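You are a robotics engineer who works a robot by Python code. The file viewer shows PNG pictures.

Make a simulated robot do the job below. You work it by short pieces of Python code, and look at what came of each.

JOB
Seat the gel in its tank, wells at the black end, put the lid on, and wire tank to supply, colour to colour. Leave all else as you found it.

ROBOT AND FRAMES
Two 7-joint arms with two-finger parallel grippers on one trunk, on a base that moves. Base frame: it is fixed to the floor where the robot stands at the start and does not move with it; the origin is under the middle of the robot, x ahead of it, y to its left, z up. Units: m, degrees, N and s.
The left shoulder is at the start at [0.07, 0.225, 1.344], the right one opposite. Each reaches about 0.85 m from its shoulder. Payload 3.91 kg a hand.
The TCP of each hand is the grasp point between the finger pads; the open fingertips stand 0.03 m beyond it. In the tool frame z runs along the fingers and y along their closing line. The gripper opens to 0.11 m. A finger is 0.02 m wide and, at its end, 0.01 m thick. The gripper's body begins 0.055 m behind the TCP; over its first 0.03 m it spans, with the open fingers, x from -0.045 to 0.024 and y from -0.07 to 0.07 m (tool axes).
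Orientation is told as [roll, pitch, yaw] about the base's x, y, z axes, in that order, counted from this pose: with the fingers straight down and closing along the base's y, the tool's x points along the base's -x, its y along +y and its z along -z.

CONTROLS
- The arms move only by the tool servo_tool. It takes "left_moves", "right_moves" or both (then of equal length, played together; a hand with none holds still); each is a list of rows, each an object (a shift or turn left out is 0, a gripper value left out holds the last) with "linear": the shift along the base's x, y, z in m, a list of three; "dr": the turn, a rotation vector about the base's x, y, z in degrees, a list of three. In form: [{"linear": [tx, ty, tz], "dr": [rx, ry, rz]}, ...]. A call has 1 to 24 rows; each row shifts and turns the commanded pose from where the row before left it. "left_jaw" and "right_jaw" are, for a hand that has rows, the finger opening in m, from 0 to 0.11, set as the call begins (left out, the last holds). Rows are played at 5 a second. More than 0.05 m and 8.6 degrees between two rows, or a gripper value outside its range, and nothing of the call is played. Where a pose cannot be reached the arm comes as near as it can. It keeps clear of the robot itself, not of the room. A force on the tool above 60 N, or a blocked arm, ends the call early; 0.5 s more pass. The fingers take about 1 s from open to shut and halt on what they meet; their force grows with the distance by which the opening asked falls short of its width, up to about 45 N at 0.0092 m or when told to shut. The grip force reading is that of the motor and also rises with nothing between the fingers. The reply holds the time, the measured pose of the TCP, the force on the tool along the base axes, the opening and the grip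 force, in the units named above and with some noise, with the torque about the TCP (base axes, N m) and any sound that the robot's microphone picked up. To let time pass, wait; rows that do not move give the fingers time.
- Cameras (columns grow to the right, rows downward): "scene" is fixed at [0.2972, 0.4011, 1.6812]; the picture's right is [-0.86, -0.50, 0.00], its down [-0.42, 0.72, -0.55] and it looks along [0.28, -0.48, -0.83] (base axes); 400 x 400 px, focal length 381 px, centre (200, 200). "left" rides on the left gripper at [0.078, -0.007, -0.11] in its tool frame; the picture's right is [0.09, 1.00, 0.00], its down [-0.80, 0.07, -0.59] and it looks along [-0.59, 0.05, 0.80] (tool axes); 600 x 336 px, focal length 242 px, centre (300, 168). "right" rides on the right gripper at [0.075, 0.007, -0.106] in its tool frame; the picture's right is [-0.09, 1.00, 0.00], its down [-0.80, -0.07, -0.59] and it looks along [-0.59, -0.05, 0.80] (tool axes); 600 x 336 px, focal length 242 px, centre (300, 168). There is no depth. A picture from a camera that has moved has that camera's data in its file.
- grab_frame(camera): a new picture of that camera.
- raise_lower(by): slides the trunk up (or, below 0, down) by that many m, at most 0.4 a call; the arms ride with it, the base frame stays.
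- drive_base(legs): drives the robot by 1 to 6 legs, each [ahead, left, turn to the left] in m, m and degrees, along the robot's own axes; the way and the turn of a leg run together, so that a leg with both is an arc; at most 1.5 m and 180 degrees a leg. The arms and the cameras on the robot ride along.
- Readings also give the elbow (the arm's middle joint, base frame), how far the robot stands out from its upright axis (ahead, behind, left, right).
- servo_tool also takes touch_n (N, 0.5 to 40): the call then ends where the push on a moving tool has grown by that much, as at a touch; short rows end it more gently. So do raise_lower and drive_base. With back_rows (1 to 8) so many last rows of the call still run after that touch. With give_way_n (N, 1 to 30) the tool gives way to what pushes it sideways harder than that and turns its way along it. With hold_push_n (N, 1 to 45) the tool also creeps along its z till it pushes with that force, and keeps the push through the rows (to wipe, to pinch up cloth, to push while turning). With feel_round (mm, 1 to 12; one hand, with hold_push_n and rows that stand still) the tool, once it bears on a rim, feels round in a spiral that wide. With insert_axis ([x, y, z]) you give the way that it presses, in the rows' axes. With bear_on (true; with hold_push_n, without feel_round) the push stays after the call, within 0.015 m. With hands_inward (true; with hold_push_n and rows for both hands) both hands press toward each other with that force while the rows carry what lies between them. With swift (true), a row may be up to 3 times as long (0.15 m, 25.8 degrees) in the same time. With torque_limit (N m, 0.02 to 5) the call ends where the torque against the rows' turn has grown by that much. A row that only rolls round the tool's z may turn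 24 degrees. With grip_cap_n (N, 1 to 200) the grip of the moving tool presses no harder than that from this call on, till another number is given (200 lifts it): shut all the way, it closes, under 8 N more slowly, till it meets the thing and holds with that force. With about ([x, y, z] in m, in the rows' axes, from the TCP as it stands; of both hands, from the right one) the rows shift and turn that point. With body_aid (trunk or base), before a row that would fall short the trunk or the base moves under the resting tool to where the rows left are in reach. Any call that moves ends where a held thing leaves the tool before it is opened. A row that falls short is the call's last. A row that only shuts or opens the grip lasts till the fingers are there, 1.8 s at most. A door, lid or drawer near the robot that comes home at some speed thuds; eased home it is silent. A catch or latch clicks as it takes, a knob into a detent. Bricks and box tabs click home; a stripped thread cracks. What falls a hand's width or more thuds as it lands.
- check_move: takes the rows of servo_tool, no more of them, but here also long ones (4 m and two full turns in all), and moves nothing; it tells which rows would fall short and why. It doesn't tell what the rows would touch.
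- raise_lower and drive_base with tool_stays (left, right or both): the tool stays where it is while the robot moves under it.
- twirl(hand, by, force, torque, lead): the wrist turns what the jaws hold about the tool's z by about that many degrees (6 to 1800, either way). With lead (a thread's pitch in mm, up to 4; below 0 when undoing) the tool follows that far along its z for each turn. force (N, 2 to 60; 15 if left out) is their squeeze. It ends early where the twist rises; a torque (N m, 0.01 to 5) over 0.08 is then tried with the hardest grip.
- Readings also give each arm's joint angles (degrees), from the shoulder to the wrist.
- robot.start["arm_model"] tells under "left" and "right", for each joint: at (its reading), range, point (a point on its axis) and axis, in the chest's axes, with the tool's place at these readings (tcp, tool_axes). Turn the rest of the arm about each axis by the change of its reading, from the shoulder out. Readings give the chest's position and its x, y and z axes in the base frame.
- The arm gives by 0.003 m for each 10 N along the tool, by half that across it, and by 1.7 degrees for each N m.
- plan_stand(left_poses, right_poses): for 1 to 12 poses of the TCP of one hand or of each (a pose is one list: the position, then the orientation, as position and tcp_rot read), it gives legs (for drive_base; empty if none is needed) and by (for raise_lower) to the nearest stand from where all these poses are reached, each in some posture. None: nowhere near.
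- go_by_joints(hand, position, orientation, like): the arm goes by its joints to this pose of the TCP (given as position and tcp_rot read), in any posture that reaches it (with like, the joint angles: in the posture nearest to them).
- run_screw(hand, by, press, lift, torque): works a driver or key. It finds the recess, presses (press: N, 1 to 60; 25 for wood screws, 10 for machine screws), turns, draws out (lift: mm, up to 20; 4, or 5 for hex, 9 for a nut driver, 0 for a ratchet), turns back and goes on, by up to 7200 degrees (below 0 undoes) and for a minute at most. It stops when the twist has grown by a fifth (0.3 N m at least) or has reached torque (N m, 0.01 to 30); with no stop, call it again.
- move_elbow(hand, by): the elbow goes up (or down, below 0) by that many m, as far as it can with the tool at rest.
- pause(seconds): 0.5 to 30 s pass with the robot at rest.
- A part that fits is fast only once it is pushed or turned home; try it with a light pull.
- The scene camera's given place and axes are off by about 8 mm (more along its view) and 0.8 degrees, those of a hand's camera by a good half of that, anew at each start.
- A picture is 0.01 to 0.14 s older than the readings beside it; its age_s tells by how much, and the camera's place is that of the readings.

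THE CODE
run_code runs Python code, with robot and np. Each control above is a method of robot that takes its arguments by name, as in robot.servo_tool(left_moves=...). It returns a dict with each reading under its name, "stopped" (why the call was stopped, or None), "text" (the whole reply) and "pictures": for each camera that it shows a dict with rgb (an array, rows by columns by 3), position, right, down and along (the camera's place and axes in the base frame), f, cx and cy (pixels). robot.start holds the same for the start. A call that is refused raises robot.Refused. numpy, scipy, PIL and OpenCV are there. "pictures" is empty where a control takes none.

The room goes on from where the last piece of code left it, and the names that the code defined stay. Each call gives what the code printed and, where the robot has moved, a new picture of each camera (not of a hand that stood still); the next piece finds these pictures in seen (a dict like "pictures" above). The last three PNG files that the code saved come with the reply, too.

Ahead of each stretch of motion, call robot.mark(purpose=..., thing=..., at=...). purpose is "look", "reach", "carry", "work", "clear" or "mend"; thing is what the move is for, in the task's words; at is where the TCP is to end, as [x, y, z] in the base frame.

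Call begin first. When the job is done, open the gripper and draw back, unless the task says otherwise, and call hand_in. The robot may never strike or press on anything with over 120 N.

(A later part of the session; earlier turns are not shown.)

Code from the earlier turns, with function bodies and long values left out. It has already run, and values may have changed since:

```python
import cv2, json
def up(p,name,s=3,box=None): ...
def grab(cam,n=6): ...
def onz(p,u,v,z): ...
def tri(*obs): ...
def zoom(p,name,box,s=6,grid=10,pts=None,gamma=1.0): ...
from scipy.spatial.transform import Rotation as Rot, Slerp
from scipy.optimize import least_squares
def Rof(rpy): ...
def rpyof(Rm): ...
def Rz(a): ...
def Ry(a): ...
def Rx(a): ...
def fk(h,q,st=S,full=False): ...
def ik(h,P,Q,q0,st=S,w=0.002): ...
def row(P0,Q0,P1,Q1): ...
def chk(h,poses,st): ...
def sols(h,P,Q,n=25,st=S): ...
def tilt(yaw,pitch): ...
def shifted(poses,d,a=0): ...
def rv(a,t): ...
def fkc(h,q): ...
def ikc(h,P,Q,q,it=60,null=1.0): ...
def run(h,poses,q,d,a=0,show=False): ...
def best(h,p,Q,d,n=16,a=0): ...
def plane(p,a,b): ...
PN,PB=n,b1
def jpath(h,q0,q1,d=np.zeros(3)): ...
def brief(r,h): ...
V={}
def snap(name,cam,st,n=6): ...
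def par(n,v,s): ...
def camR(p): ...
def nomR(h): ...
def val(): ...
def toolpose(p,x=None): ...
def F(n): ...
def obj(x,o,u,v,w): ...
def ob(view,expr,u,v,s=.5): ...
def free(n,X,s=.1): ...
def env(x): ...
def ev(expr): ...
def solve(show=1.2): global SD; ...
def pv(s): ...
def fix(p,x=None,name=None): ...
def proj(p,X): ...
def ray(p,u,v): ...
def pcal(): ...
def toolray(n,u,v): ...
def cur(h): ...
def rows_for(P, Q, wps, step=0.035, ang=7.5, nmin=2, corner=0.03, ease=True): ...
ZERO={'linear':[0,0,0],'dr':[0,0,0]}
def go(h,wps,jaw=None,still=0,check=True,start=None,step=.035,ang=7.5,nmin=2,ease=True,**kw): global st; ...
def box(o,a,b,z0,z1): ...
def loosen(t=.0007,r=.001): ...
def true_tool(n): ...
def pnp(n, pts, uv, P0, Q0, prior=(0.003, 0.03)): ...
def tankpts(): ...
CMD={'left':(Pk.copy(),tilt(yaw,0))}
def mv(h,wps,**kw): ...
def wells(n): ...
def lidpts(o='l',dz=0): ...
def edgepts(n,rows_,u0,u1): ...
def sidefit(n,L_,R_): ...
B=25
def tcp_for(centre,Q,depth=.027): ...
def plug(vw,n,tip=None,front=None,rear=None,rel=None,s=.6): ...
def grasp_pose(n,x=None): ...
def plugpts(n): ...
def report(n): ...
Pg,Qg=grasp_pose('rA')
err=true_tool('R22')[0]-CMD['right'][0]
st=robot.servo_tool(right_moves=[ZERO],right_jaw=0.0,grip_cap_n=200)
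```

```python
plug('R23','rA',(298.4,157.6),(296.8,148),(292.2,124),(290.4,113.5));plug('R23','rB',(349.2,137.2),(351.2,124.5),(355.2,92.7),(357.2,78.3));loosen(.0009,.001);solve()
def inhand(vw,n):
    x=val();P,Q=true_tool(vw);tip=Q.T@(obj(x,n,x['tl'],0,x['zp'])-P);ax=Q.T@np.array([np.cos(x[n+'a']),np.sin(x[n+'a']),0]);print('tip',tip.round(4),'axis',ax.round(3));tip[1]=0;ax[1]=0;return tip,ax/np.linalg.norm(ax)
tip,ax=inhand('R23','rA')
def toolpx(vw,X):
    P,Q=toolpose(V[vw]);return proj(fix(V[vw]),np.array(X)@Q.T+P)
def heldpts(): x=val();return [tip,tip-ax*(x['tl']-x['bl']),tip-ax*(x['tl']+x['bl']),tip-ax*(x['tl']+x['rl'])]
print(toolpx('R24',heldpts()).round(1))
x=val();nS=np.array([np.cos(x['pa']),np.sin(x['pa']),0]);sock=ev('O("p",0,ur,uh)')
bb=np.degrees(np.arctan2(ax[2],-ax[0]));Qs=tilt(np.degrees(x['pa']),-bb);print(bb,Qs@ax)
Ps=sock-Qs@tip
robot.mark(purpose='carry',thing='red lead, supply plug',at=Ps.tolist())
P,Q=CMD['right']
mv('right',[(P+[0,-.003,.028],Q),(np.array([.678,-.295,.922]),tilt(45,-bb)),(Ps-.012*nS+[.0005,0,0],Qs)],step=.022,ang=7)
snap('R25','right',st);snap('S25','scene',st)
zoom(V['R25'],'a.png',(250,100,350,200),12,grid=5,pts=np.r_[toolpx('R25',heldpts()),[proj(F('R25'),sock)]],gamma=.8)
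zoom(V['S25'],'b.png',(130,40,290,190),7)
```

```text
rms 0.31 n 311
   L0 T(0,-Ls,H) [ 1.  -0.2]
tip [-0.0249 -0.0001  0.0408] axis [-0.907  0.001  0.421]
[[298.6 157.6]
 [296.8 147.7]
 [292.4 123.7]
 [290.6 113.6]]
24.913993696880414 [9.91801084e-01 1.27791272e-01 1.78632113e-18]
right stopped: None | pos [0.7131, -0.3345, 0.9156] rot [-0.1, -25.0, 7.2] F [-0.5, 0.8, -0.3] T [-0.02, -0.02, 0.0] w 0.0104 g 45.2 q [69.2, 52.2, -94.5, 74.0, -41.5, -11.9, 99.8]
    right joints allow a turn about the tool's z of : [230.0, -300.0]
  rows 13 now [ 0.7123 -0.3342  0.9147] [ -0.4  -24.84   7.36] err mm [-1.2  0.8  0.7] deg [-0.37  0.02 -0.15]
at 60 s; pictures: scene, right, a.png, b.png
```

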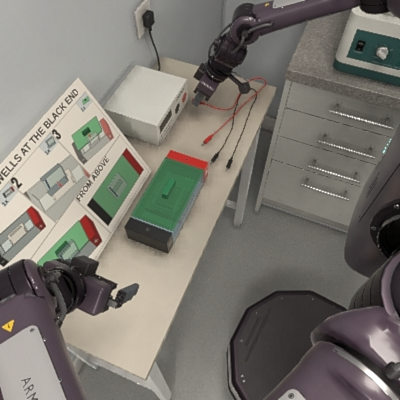

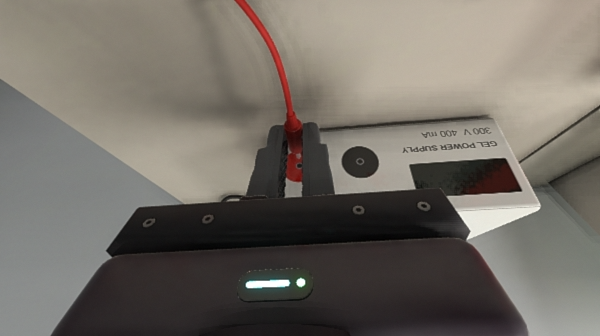

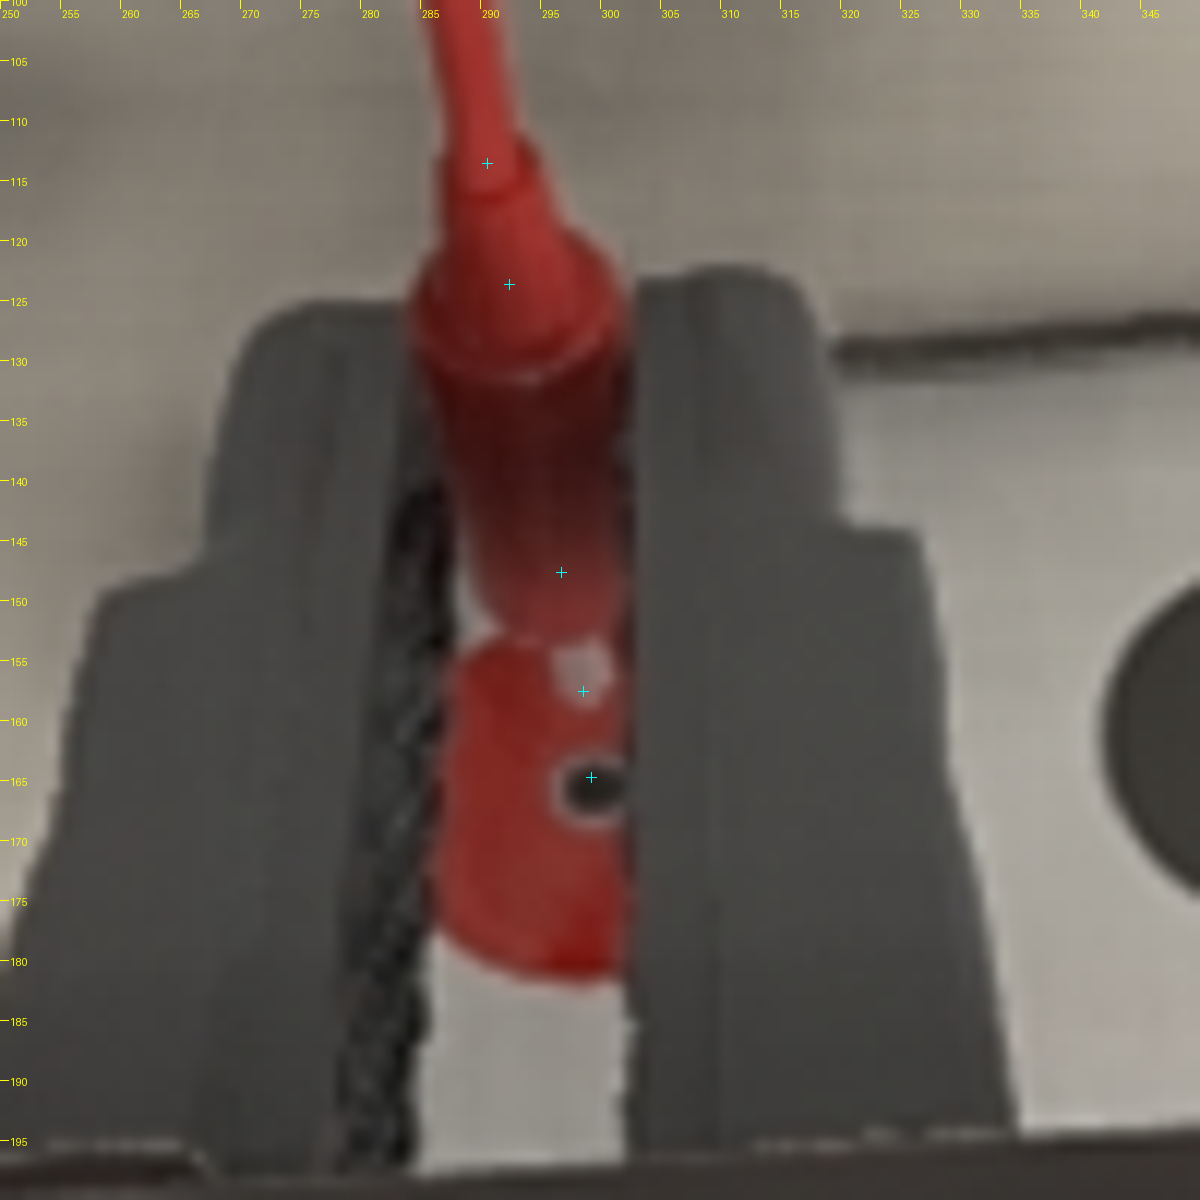

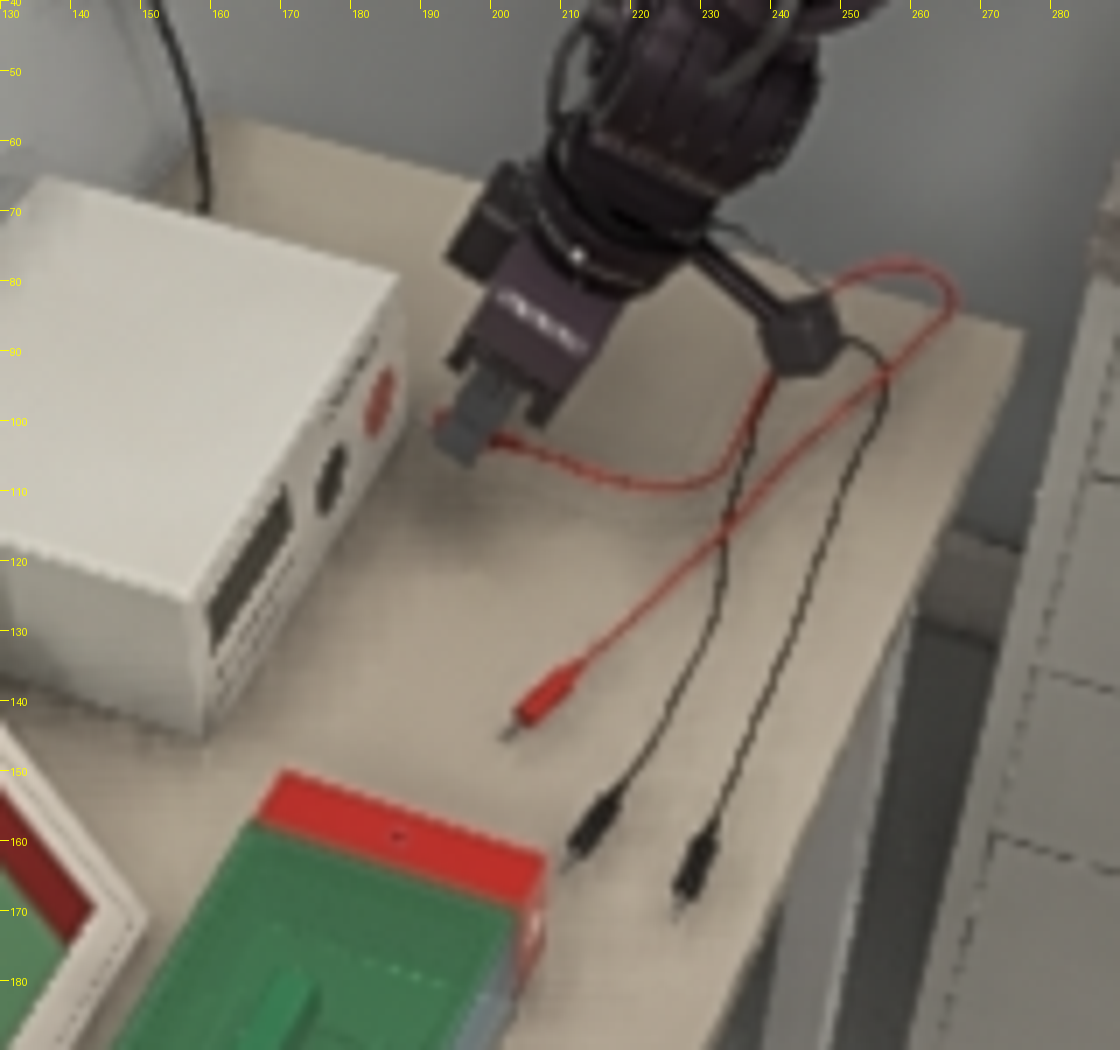

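```python
def sock_offset(vw,u,v,sock,nrm):
    # where the seen socket lies from the pin's tip, in base axes
    x=val();P,Q=toolpose(V[vw]);o,d=ray(fix(V[vw]),u,v);Xs=o+d*((sock-o)@nrm)/(d@nrm);dl=Xs-(P+Q@tip)
    along=dl@nrm;lat=dl-along*nrm;print('gap',round(along*1000,1),'lateral mm',(lat*1000).round(1),'axis',(Q@ax).round(3));return along,lat
al,lat=sock_offset('R25',299.5,165.8,sock,nS)
print('by reading',((sock-(V['R25']['P']+V['R25']['Q']@tip))*1000).round(1))
zoom(V['R25'],'a.png',(335,110,545,220),7,pts=[proj(F('R25'),ev(e)) for e in('O("p",0,ub,uh)','O("p",0,d0,e1)','O("p",0,d0,e0)','O("p",0,d1,e0)','O("p",0,d1,e1)')],gamma=.8)
```

```text
gap 12.6 lateral mm [ 0.1 -0.5  0.4] axis [ 0.992  0.125 -0.001]
by reading [11.7  1.2 -1.6]
at 60 s; pictures: a.png
```

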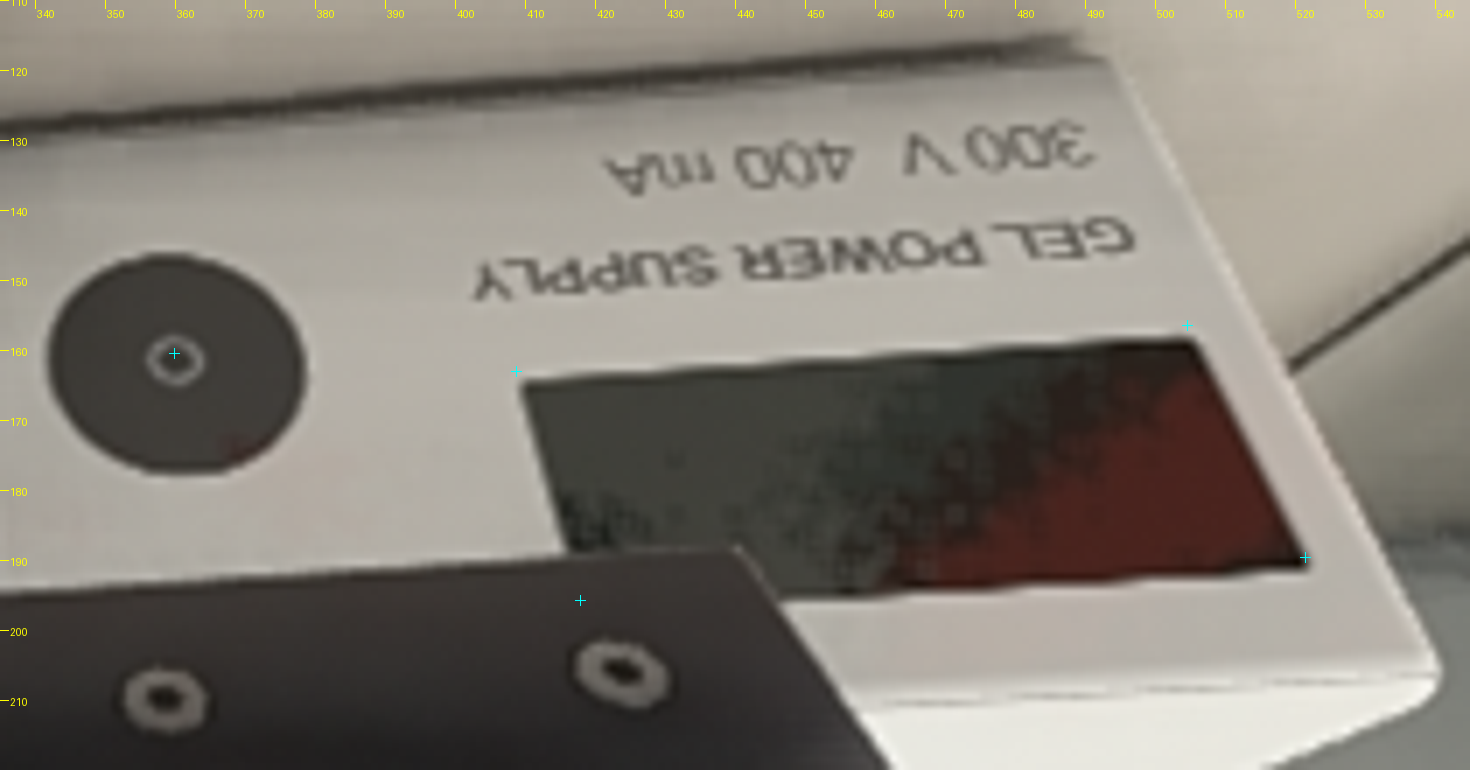

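```python
P,Q=CMD['right']
robot.mark(purpose='work',thing='red lead, supply plug',at=(P+nS*.027).tolist())
mv('right',[(P+lat+nS*.008,Q),(P+lat+nS*.029,Q)],nmin=10,ease=False,touch_n=8)
snap('R26','right',st)
def depth(vw,sock,nrm):
    P,Q=toolpose(V[vw]);a=(P+Q@tip-sock);b=(V[vw]['P']+V[vw]['Q']@tip-sock);print('tip depth mm',round(a@nrm*1000,1),round(b@nrm*1000,1),'lat',((a-(a@nrm)*nrm)*1000).round(1),((b-(b@nrm)*nrm)*1000).round(1))
depth('R26',sock,nS)
zoom(V['R26'],'a.png',(250,100,400,200),9,grid=5,pts=np.r_[toolpx('R26',heldpts()),[proj(F('R26'),sock),proj(F('R26'),ev('O("p",0,ub,uh)'))]],gamma=.8)
```

```text
right stopped: stopped in row 10 (right hand): the force on the tool changed by as much as was asked; the commanded pose now lies on the row's line, as far along as the tool got | pos [0.7334, -0.3334, 0.9165] rot [0.1, -24.6, 7.3] F [-1.8, 0.4, -1.2] T [0.01, 0.11, 0.01] w 0.0104 g 44.7 q [70.7, 48.0, -95.5, 67.5, -42.1, -8.8, 99.0]
    right joints allow a turn about the tool's z of : [250.0, -300.0]
    stopped in row 10 (right hand) : the force on the tool changed by as much as was asked; the commanded pose now lies on the row's line, as far along as the tool got
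  rows 10 now [ 0.7343 -0.3339  0.9159] [  0.05 -24.59   7.54] err mm [-8.  -2.2  1.5] deg [0.   0.33 0.22]
tip depth mm 9.1 8.3 lat [ 0.2 -1.5  1.7] [ 0.1 -1.   2.3]
at 62 s; pictures: scene, right, a.png
```

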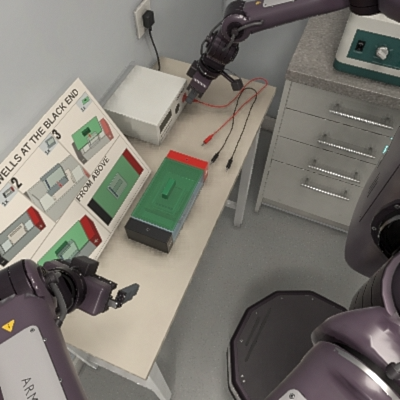

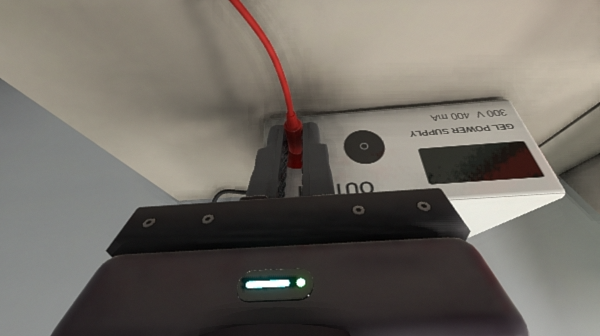

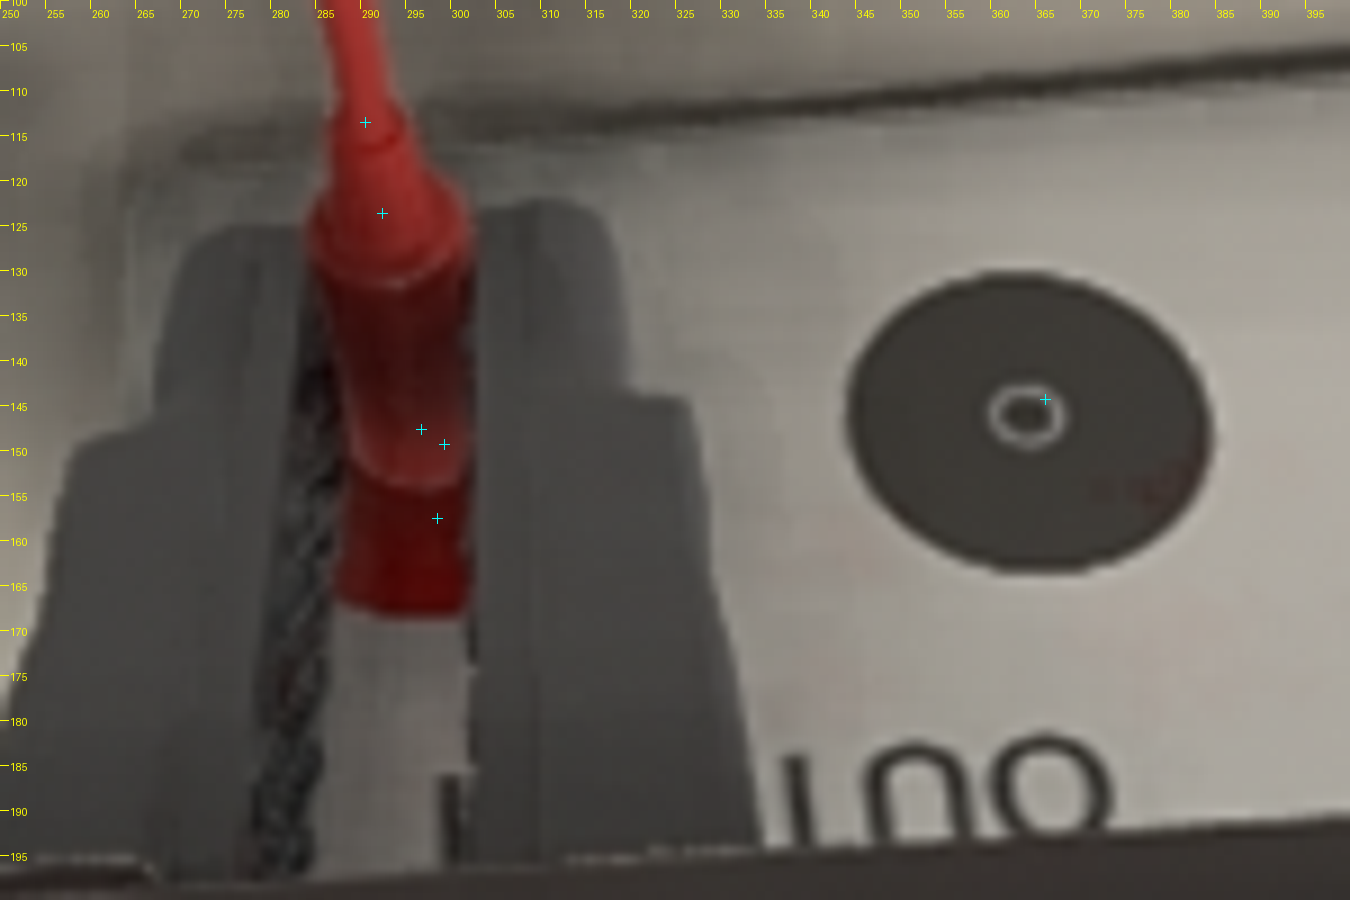

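```python
def shift(a,b,box):
    A_=V[a]['rgb'][box[1]:box[3],box[0]:box[2]].mean(2).astype(np.float32);B_=V[b]['rgb'][box[1]:box[3],box[0]:box[2]].mean(2).astype(np.float32)
    w=np.eye(2,3,dtype=np.float32);c,w=cv2.findTransformECC(A_,B_,w,cv2.MOTION_TRANSLATION,(3,100,1e-6),None,3);return w[:,2].round(2),round(c,3)
snap('S26','scene',st);print('supply shift px',shift('S20','S26',(145,105,175,148)))
P,Q=CMD['right']
mv('right',[(P+nS*.011,Q)],nmin=8,ease=False,touch_n=20)
snap('R27','right',st);snap('S27','scene',st);depth('R27',sock,nS);print('supply shift px',shift('S20','S27',(145,105,175,148)))
zoom(V['R27'],'a.png',(250,100,400,200),9,grid=5,pts=np.r_[toolpx('R27',heldpts()),[proj(F('R27'),sock),proj(F('R27'),ev('O("p",0,ub,uh)'))]],gamma=.8)
zoom(V['S27'],'b.png',(160,70,220,130),16,grid=5)
```

```text
supply shift px (array([ 0.02, -0.03], dtype=float32), 0.999)
right stopped: None | pos [0.7378, -0.3317, 0.915] rot [0.1, -24.1, 7.4] F [-13.1, -1.5, 1.9] T [0.01, 0.17, 0.0] w 0.0104 g 45.1 q [70.9, 46.1, -95.4, 64.5, -43.1, -7.8, 98.4]
    right joints allow a turn about the tool's z of : [260.0, -300.0]
    heard : snap
  rows 8 now [ 0.7387 -0.3321  0.9157] [ -0.03 -23.9    7.61] err mm [-6.5  0.4 -0.2] deg [-0.16  0.67  0.04]
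tip depth mm 13.4 12.7 lat [ 0.  -0.3  1. ] [-0.   0.2  0.4]
supply shift px (array([ 0.01, -0.03], dtype=float32), 0.999)
at 64 s; pictures: scene, right, a.png, b.png
```

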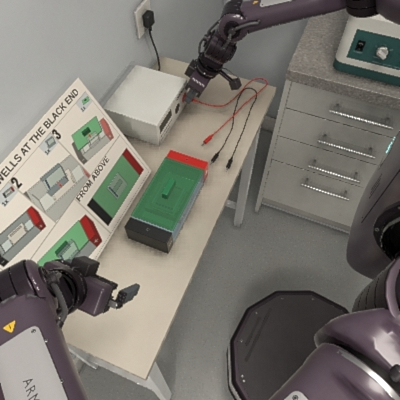

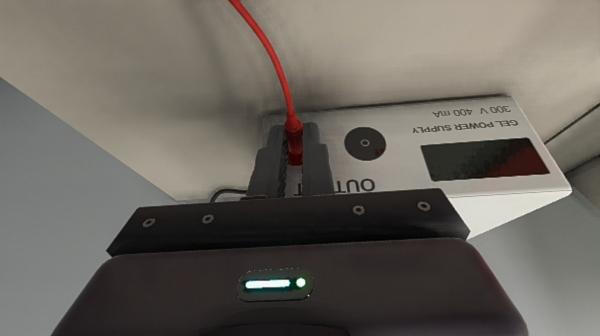

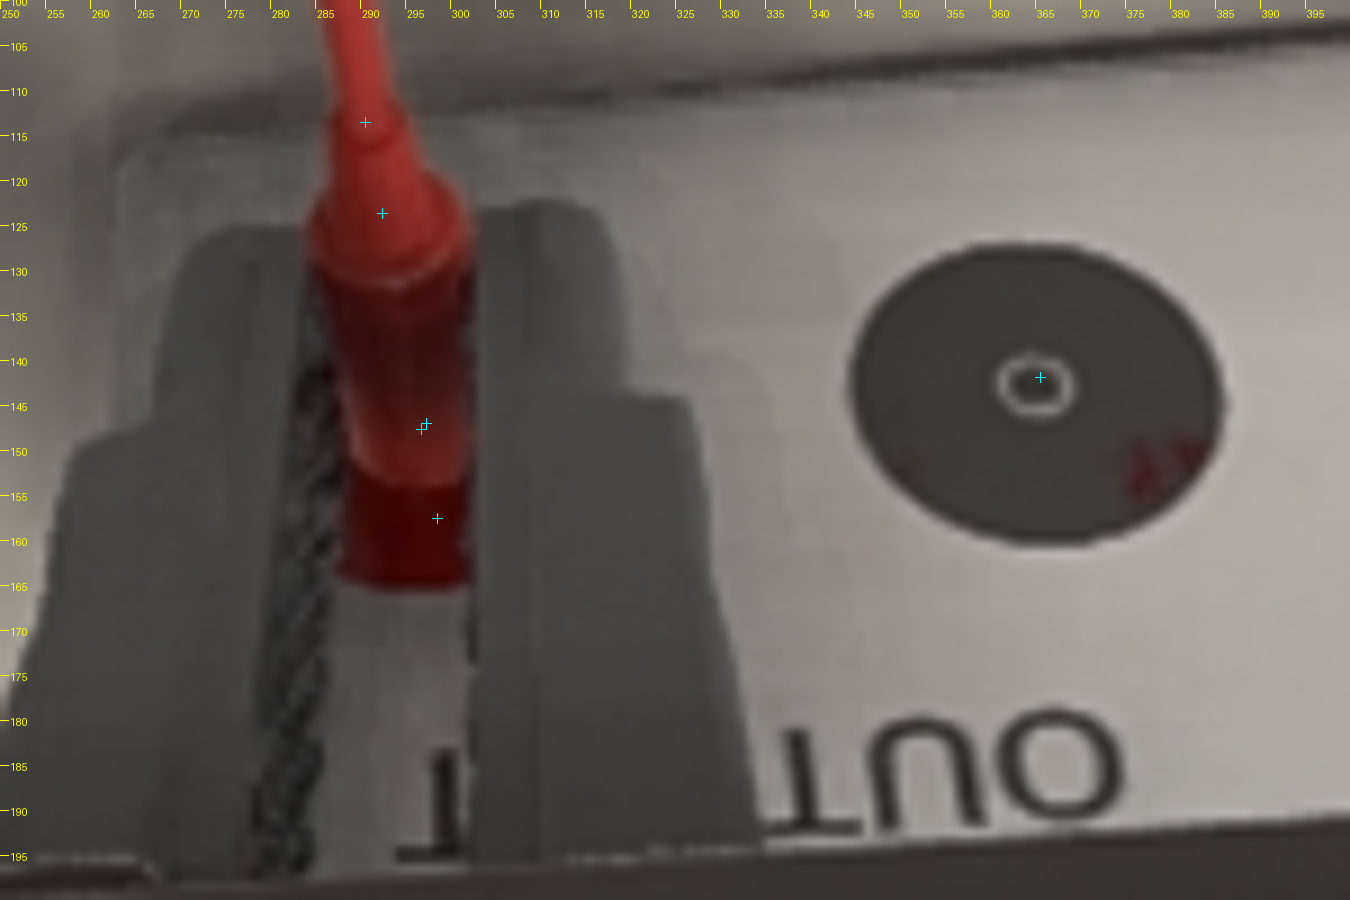

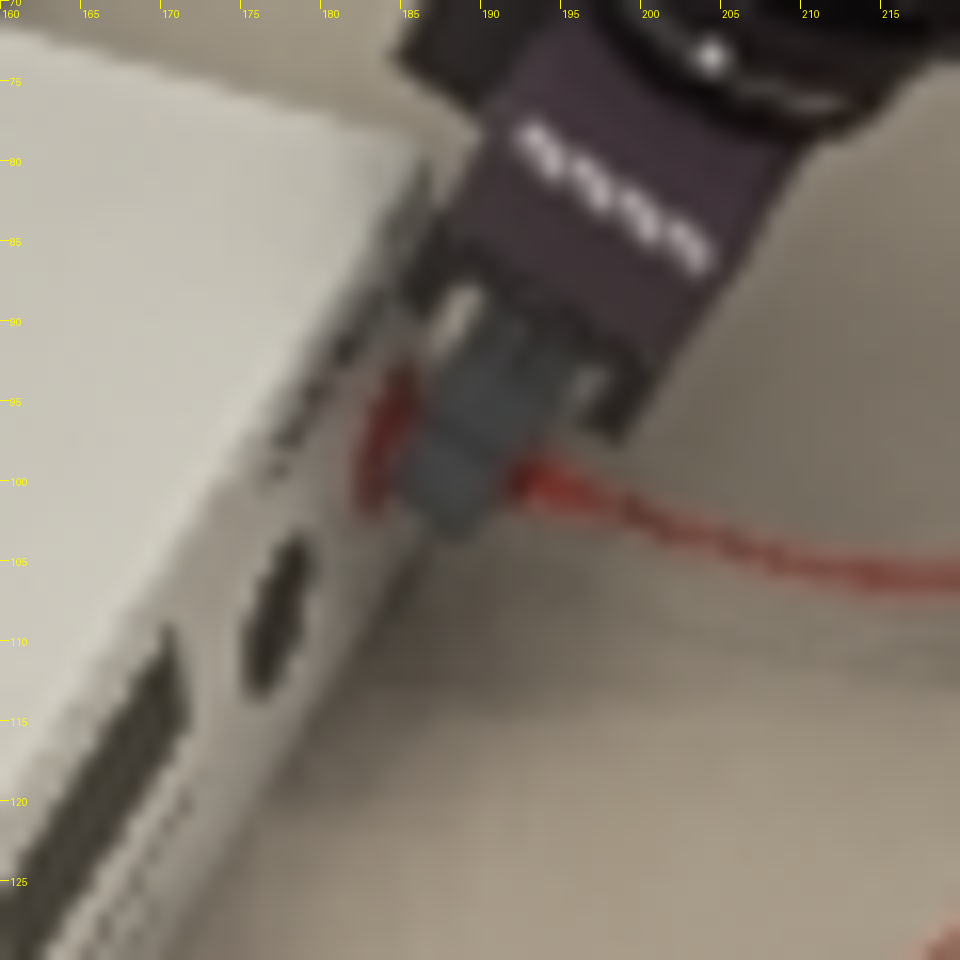

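```python
P,Q=CMD['right']
mv('right',[(P-nS*.0085,Q)],nmin=4,ease=False,still=3)
snap('R28','right',st,3);depth('R28',sock,nS);print('view shift px',shift('R27','R28',(335,120,395,170)))
```

```text
right stopped: None | pos [0.7375, -0.3317, 0.9146] rot [0.1, -24.7, 7.4] F [1.1, -0.6, -0.7] T [-0.01, 0.0, 0.0] w 0.0104 g 45.0 q [70.6, 47.6, -95.1, 66.8, -42.1, -8.9, 98.7]
    left_mean force : [-0.17, -0.02, -0.28]
    right_mean force : [-0.82, -0.53, 0.68]
    right joints allow a turn about the tool's z of : [250.0, -300.0]
  rows 7 now [ 0.7391 -0.3329  0.916 ] [ -0.17 -24.71   7.55] err mm [2.4 0.7 0.1] deg [-0.18 -0.15 -0.08]
tip depth mm 14.1 12.7 lat [ 0.2 -1.2  1.8] [-0.   0.2  0.4]
view shift px (array([-0.03, -0.02], dtype=float32), 0.999)
at 65 s; pictures: scene
```

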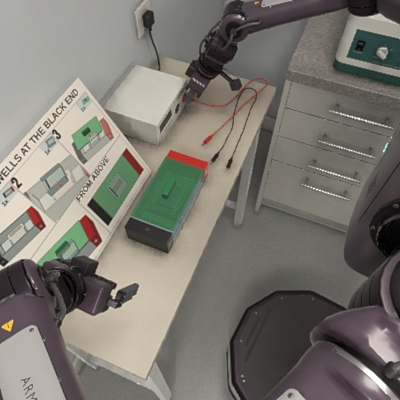

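```python
P,Q=CMD['right']
mv('right',[(P-nS*.0022,Q)],nmin=2,ease=False,still=3)
snap('R29','right',st,3);depth('R29',sock,nS);print('view shift px',shift('R27','R29',(335,120,395,170)))
```

```text
right stopped: None | pos [0.739, -0.3316, 0.9161] rot [0.1, -25.2, 7.2] F [6.8, 0.0, -2.8] T [-0.02, -0.13, -0.03] w 0.0104 g 44.5 q [70.4, 48.0, -95.0, 67.5, -41.7, -9.2, 98.8]
    left_mean force : [0.18, 0.4, -0.56]
    right_mean force : [6.58, -0.01, -2.0]
    right joints allow a turn about the tool's z of : [250.0, -300.0]
  rows 5 now [ 0.7379 -0.3331  0.9152] [-1.000e-02 -2.506e+01  7.440e+00] err mm [ 3.4  0.8 -0.8] deg [ 0.01 -0.48 -0.13]
tip depth mm 13.1 14.4 lat [ 0.2 -1.2  1.2] [ 0.  -0.   2.3]
view shift px (array([-0.04, -0.02], dtype=float32), 0.999)
at 67 s; pictures: scene
```

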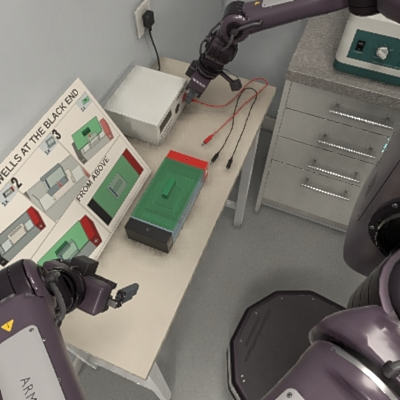

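```python
P,Q=CMD['right']
robot.mark(purpose='clear',thing='red lead, supply plug',at=(P+[0,0,.03]).tolist())
mv('right',[(P+nS*.0025,Q)],nmin=1,ease=False,still=3,jaw=.028)
assert st['right_width']>.018
P,Q=CMD['right'];Pg,Qg=grasp_pose('rB')
robot.mark(purpose='reach',thing='red lead, tank plug',at=Pg.tolist())
mv('right',[(P+[-.012,-.002,.028],Q),(np.array([.665,-.295,.94]),tilt(48,-B)),(Pg+[0,0,.022],Qg)],step=.025,ang=7.5)
snap('R30','right',st);snap('S30','scene',st)
zoom(V['R30'],'a.png',(230,50,400,200),8,pts=proj(F('R30'),plugpts('bA')+plugpts('rB')))
zoom(V['S30'],'b.png',(130,40,290,190),7)
```

```text
right stopped: None | pos [0.7373, -0.3318, 0.914] rot [0.1, -25.0, 7.2] F [-0.2, 0.8, -0.2] T [0.0, 0.01, -0.05] w 0.0286 g 0.0 q [70.3, 47.6, -95.0, 66.9, -41.7, -9.0, 98.6]
    left_mean force : [-0.09, 0.05, -0.11]
    right_mean force : [0.11, 0.07, -0.63]
    right joints allow a turn about the tool's z of : [250.0, -300.0]
  rows 4 now [ 0.7381 -0.3326  0.9143] [ -0.04 -25.04   7.38] err mm [ 1.1  0.9 -1.6] deg [-0.02 -0.46 -0.2 ]
right stopped: None | pos [0.637, -0.2571, 0.9024] rot [0.0, -25.3, 81.4] F [0.2, -0.4, -0.1] T [0.01, 0.02, -0.01] w 0.0286 g 0.0 q [76.7, 49.3, -108.6, 74.2, -44.8, 19.8, 37.2]
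    right joints allow a turn about the tool's z of : [150.0, -230.0]
  rows 13 now [ 0.6349 -0.2576  0.9013] [ -0.11 -25.3   81.55] err mm [-1.1  0.1 -1.7] deg [ 0.28 -0.14  0.02]
at 70 s; pictures: scene, right, a.png, b.png
```

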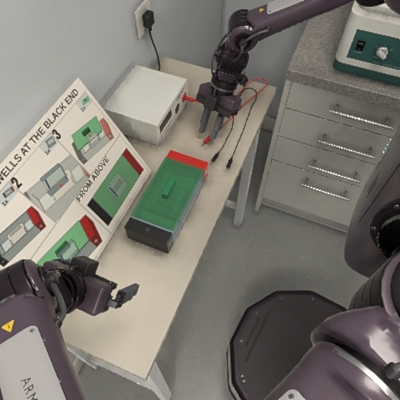

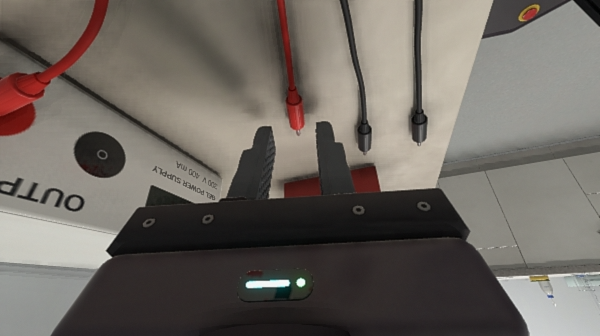

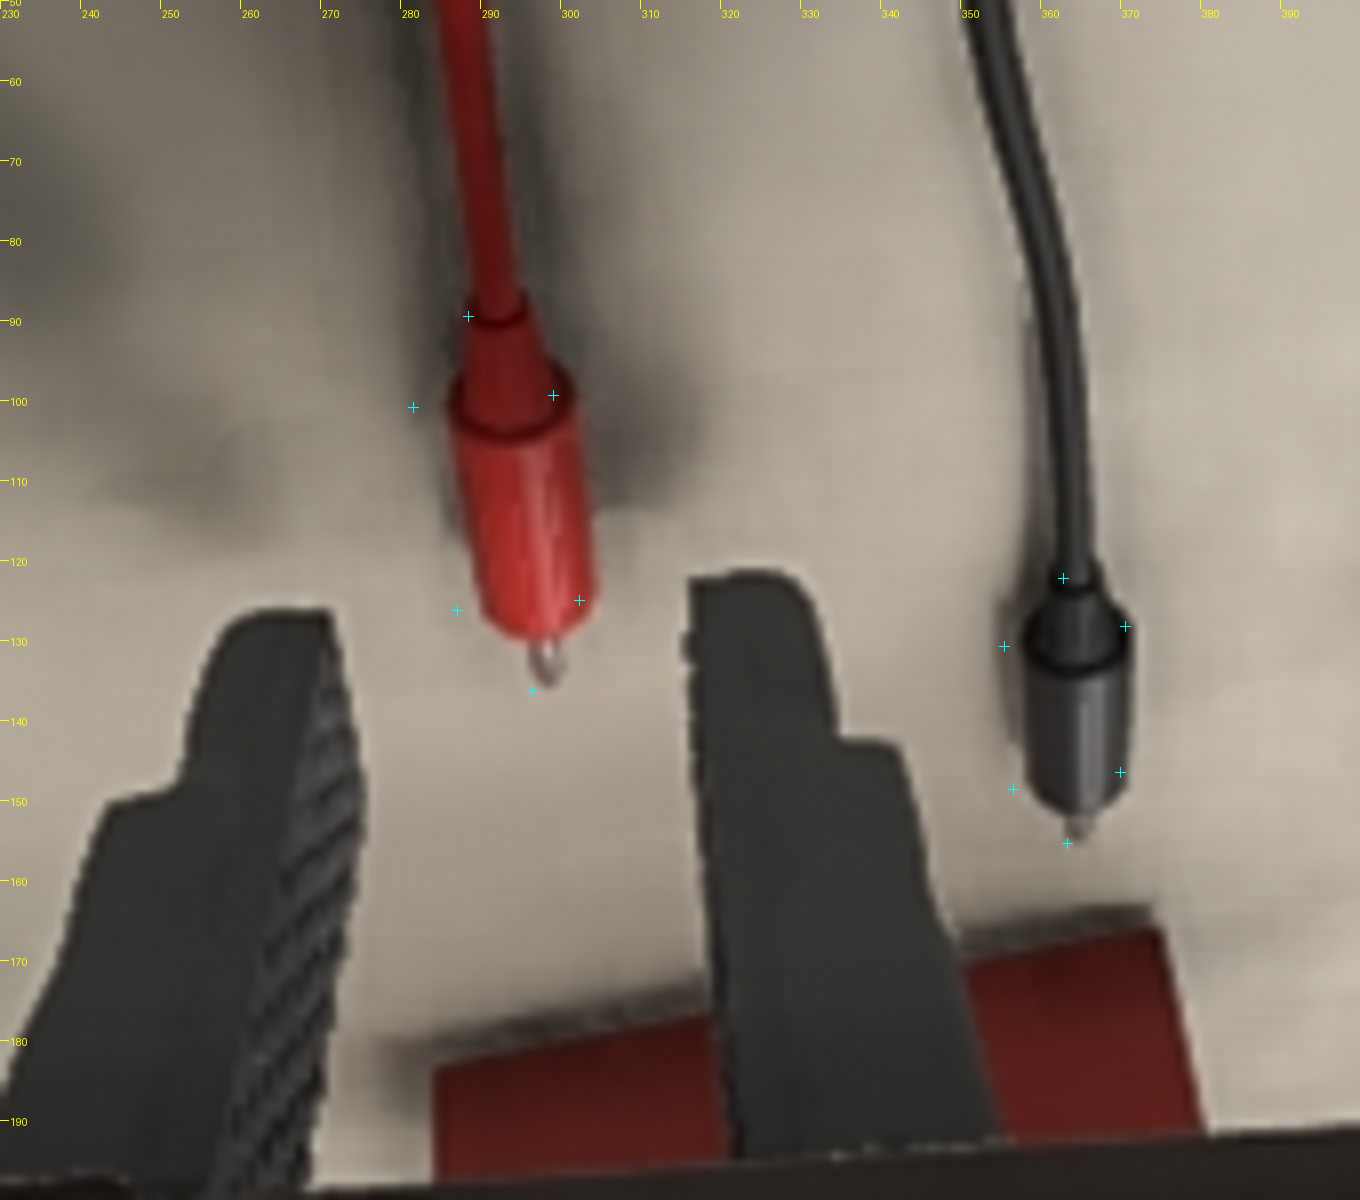

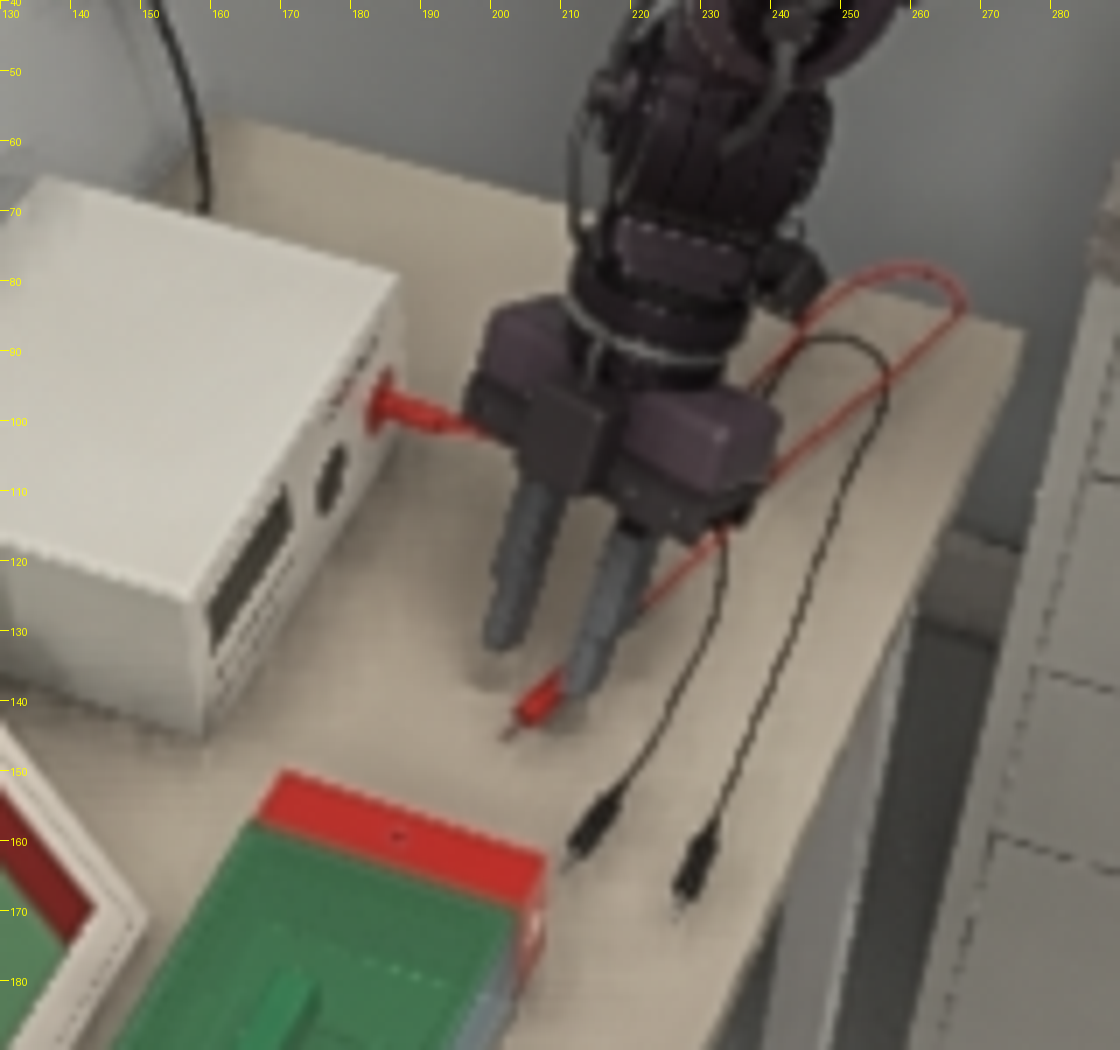

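```python
def plugfit(vw,picks):
    x=val();c=fix(V[vw]);z=x['z0']+x['zp'];ls=np.array([x['tl'],x['bl'],-x['bl'],-x['rl']])
    a,b=onz(c,*picks[0],z),onz(c,*picks[-1],z)
    def f(p): return (proj(c,np.c_[p[0]+ls*np.cos(p[2]),p[1]+ls*np.sin(p[2]),np.full(4,z)])-picks).ravel()
    s=least_squares(f,[*((a+b)/2)[:2],np.arctan2(*(a-b)[1::-1])]);print('plug',s.x[:2].round(4),np.degrees(s.x[2]).round(1),'px',np.abs(s.fun).max().round(1))
    dv=np.array([np.cos(s.x[2]),np.sin(s.x[2]),0]);return np.r_[s.x[:2],z]-.012*dv+[0,0,.0269],tilt(np.degrees(s.x[2]),-B)
def grip_plug(vw,picks):
    global st
    Pg,Qg=plugfit(vw,np.array(picks));dl=Pg-toolpose(V[vw])[0];P,Q=CMD['right'];T_=P+dl;T_[2]=.8775;print('shift',(dl*1000).round(1))
    mv('right',[(np.r_[T_[:2],.892],Qg),(T_,Qg)],nmin=8,ease=False,touch_n=2.5)
    assert st['right_position'][2]<.8845,'stopped high'
    st=robot.servo_tool(right_moves=[ZERO],right_jaw=0.0);brief(st,'right')
grip_plug('R30',[(298.6,135.3),(297.2,124.6),(293.7,99.2),(292,88)])
snap('R31','right',st)
zoom(V['R31'],'a.png',(250,100,350,200),12,grid=5,pts=toolpx('R31',heldpts()),gamma=.7)
```

```text
plug [ 0.6355 -0.2465] 80.9 px 0.3
shift [ -1.3  -0.7 -20.3]
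right stopped: stopped in row 8 (right hand): the force on the tool changed by as much as was asked; the commanded pose now lies on the row's line, as far along as the tool got | pos [0.6352, -0.2571, 0.8815] rot [0.1, -25.3, 80.8] F [0.6, 0.4, 0.2] T [-0.03, 0.0, 0.02] w 0.0286 g 0.1 q [74.0, 47.7, -108.5, 71.4, -42.8, 19.8, 36.8]
    right joints allow a turn about the tool's z of : [160.0, -230.0]
    stopped in row 8 (right hand) : the force on the tool changed by as much as was asked; the commanded pose now lies on the row's line, as far along as the tool got
  rows 8 now [ 0.6359 -0.2573  0.8804] [-6.000e-02 -2.536e+01  8.092e+01] err mm [1.1 1.1 2.9] deg [ 0.34 -0.11  0.02]
right stopped: None | pos [0.6358, -0.2578, 0.8805] rot [0.2, -25.3, 80.7] F [-0.8, -0.2, -0.2] T [0.0, -0.01, 0.01] w 0.0101 g 45.3 q [74.0, 47.8, -108.5, 71.3, -42.9, 19.9, 36.8]
    left_mean force : [-0.03, 0.15, 0.08]
    right_mean force : [0.01, 0.04, 0.29]
    right joints allow a turn about the tool's z of : [160.0, -230.0]
at 74 s; pictures: scene, right, a.png
```

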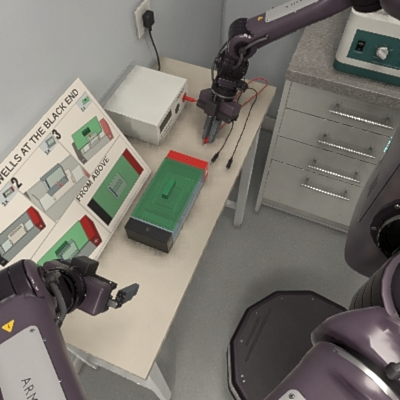

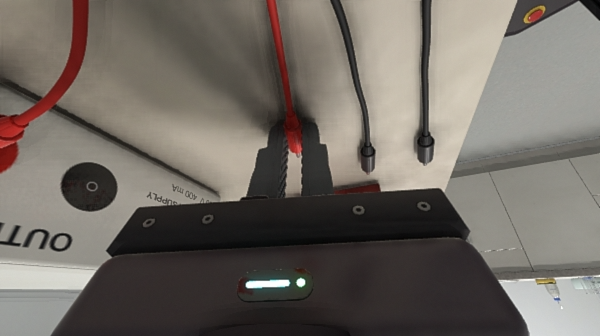

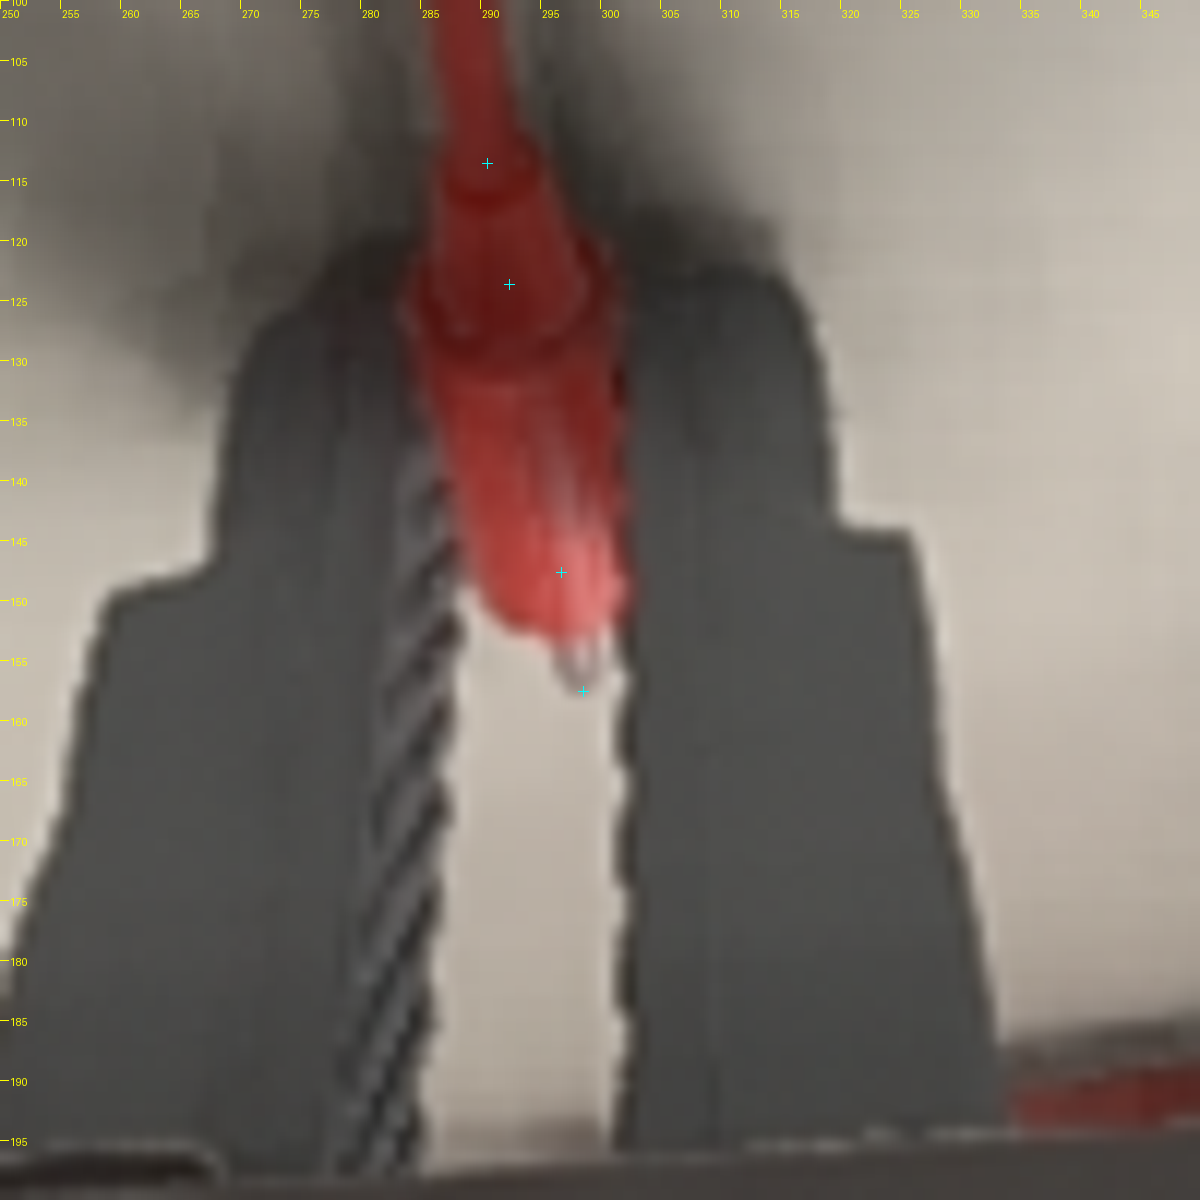

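```python
TIP0=tip.copy()
def set_inhand(b,dl):
    global tip,ax
    ax=np.array([-np.cos(np.radians(b)),0,np.sin(np.radians(b))]);mid=TIP0-np.array([-.907,0,.421])*.031;tip=mid+ax*(.031+dl)
set_inhand(25.3,-.0008);print(tip,toolpx('R31',heldpts()).round(1))
def hand_pts(w=.011,held=True):
    g=[[a,b,c] for a in(-.045,-.01,.024) for b in np.linspace(-.07,.07,7) for c in(-.055,-.085)]
    g+=[[a,s*b,c] for a in(-.01,.01) for s in(-1,1) for b in(w/2,w/2+.014) for c in(.031,0,-.03)]
    g+=[[.075+a,.007+b,-.106+c] for a in(-.025,.025) for b in(-.025,.025) for c in(-.025,.025)]
    g+=[[.05*np.cos(t),.05*np.sin(t),c] for t in np.arange(0,6.28,.785) for c in(-.12,-.16,-.2)]
    if held: g+=[tip.tolist()]
    return np.array(g)
def clear(P,Q,pts):
    x=val();X=pts@Q.T+P;out={}
    def bx(o,lo,hi):
        Y=(X-obj(x,o,0,0,0))@Rz(np.degrees(x[o+'a']));dd=np.maximum(np.maximum(np.array(lo)-Y,Y-np.array(hi)),0);return np.linalg.norm(dd,axis=1).min()
    out['tank']=min(bx('t',[-.054,-.125,-.01],[.054,.125,.056]),bx('t',[-.054,-.095,0],[.054,.095,.06]),bx('t',[-.008,-.025,0],[.008,.025,.083]))
    out['supply']=bx('p',[0,-.11,0],[.17,.097,.09]);out['table']=X[:,2].min()-.848
    m=X[:,1]>-.09;out['poster']=((X[m]-(PB+[0.005,0,-.014]))@PN).min() if m.any() else 1
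    return {k:round(v*1000) for k,v in out.items()}
def preview(wps,w=.011,held=True,**kw):
    P,Q=CMD['right'];rows=rows_for(P,Q,wps,**kw);print(robot.check_move(right_moves=rows)['text'],len(rows));pts=hand_pts(w,held)
    for r in rows:
        P=P+r['linear'];Q=Rot.from_rotvec(r['dr'],degrees=True).as_matrix()@Q;print(P.round(3),clear(P,Q,pts),(Q@ax).round(2))
def between(Qa,Qb,t): return Slerp([0,1],Rot.from_matrix([Qa,Qb]))(t).as_matrix()
dn=np.array([0,0,-1.]);sock=ev('T(0,-Ls,H)');Qs=tilt(200,90-25.3);print(Qs@ax);Ps=sock-Qs@tip
P,Q=CMD['right']
W1=[(P+[0,.002,.03],between(Q,Qs,.04)),(np.array([.615,-.205,.965]),between(Q,Qs,.45)),(Ps+[0,-.008,.026],between(Q,Qs,.92)),(Ps+[0,0,.012],Qs)]
preview(W1,step=.03,ang=8)
```

```text
[-0.02411273  0.          0.04068232] [[298.5 156.9]
 [296.7 147. ]
 [292.3 123. ]
 [290.5 112.9]]
[ 4.02944322e-17  1.46995530e-17 -1.00000000e+00]
every row is in reach 19
[ 0.636 -0.257  0.897] {'tank': 87, 'supply': 55, 'table': 16, 'poster': 1000} [ 0.13  0.99 -0.02]
[ 0.636 -0.254  0.917] {'tank': 85, 'supply': 66, 'table': 35, 'poster': 1000} [ 0.06  1.   -0.07]
[ 0.634 -0.249  0.929] {'tank': 82, 'supply': 76, 'table': 45, 'poster': 1000} [-0.02  0.99 -0.13]
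[ 0.631 -0.243  0.939] {'tank': 77, 'supply': 89, 'table': 55, 'poster': 1000} [-0.1   0.97 -0.2 ]
[ 0.628 -0.236  0.948] {'tank': 72, 'supply': 95, 'table': 63, 'poster': 1000} [-0.16  0.95 -0.27]
[ 0.624 -0.228  0.955] {'tank': 66, 'supply': 96, 'table': 70, 'poster': 1000} [-0.22  0.91 -0.35]
[ 0.62  -0.219  0.96 ] {'tank': 60, 'supply': 97, 'table': 74, 'poster': 1000} [-0.27  0.86 -0.43]
[ 0.617 -0.211  0.963] {'tank': 55, 'supply': 98, 'table': 76, 'poster': 1000} [-0.31  0.81 -0.51]
[ 0.615 -0.203  0.965] {'tank': 49, 'supply': 99, 'table': 77, 'poster': 1000} [-0.33  0.74 -0.58]
[ 0.613 -0.195  0.967] {'tank': 44, 'supply': 99, 'table': 77, 'poster': 1000} [-0.35  0.67 -0.66]
[ 0.611 -0.186  0.968] {'tank': 38, 'supply': 100, 'table': 78, 'poster': 1000} [-0.35  0.59 -0.73]
[ 0.609 -0.177  0.969] {'tank': 32, 'supply': 101, 'table': 79, 'poster': 1000} [-0.34  0.51 -0.79]
[ 0.607 -0.167  0.971] {'tank': 27, 'supply': 104, 'table': 79, 'poster': 1000} [-0.31  0.43 -0.85]
[ 0.606 -0.158  0.971] {'tank': 24, 'supply': 108, 'table': 80, 'poster': 223} [-0.28  0.35 -0.9 ]
[ 0.604 -0.149  0.972] {'tank': 22, 'supply': 108, 'table': 81, 'poster': 221} [-0.23  0.26 -0.94]
[ 0.604 -0.141  0.972] {'tank': 23, 'supply': 107, 'table': 82, 'poster': 221} [-0.18  0.18 -0.97]
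[ 0.603 -0.134  0.972] {'tank': 24, 'supply': 106, 'table': 83, 'poster': 226} [-0.11  0.11 -0.99]
[ 0.603 -0.128  0.965] {'tank': 17, 'supply': 105, 'table': 77, 'poster': 222} [-0.04  0.03 -1.  ]
[ 0.603 -0.125  0.958] {'tank': 12, 'supply': 104, 'table': 71, 'poster': 217} [ 0. -0. -1.]
at 74 s; pictures: scene
```

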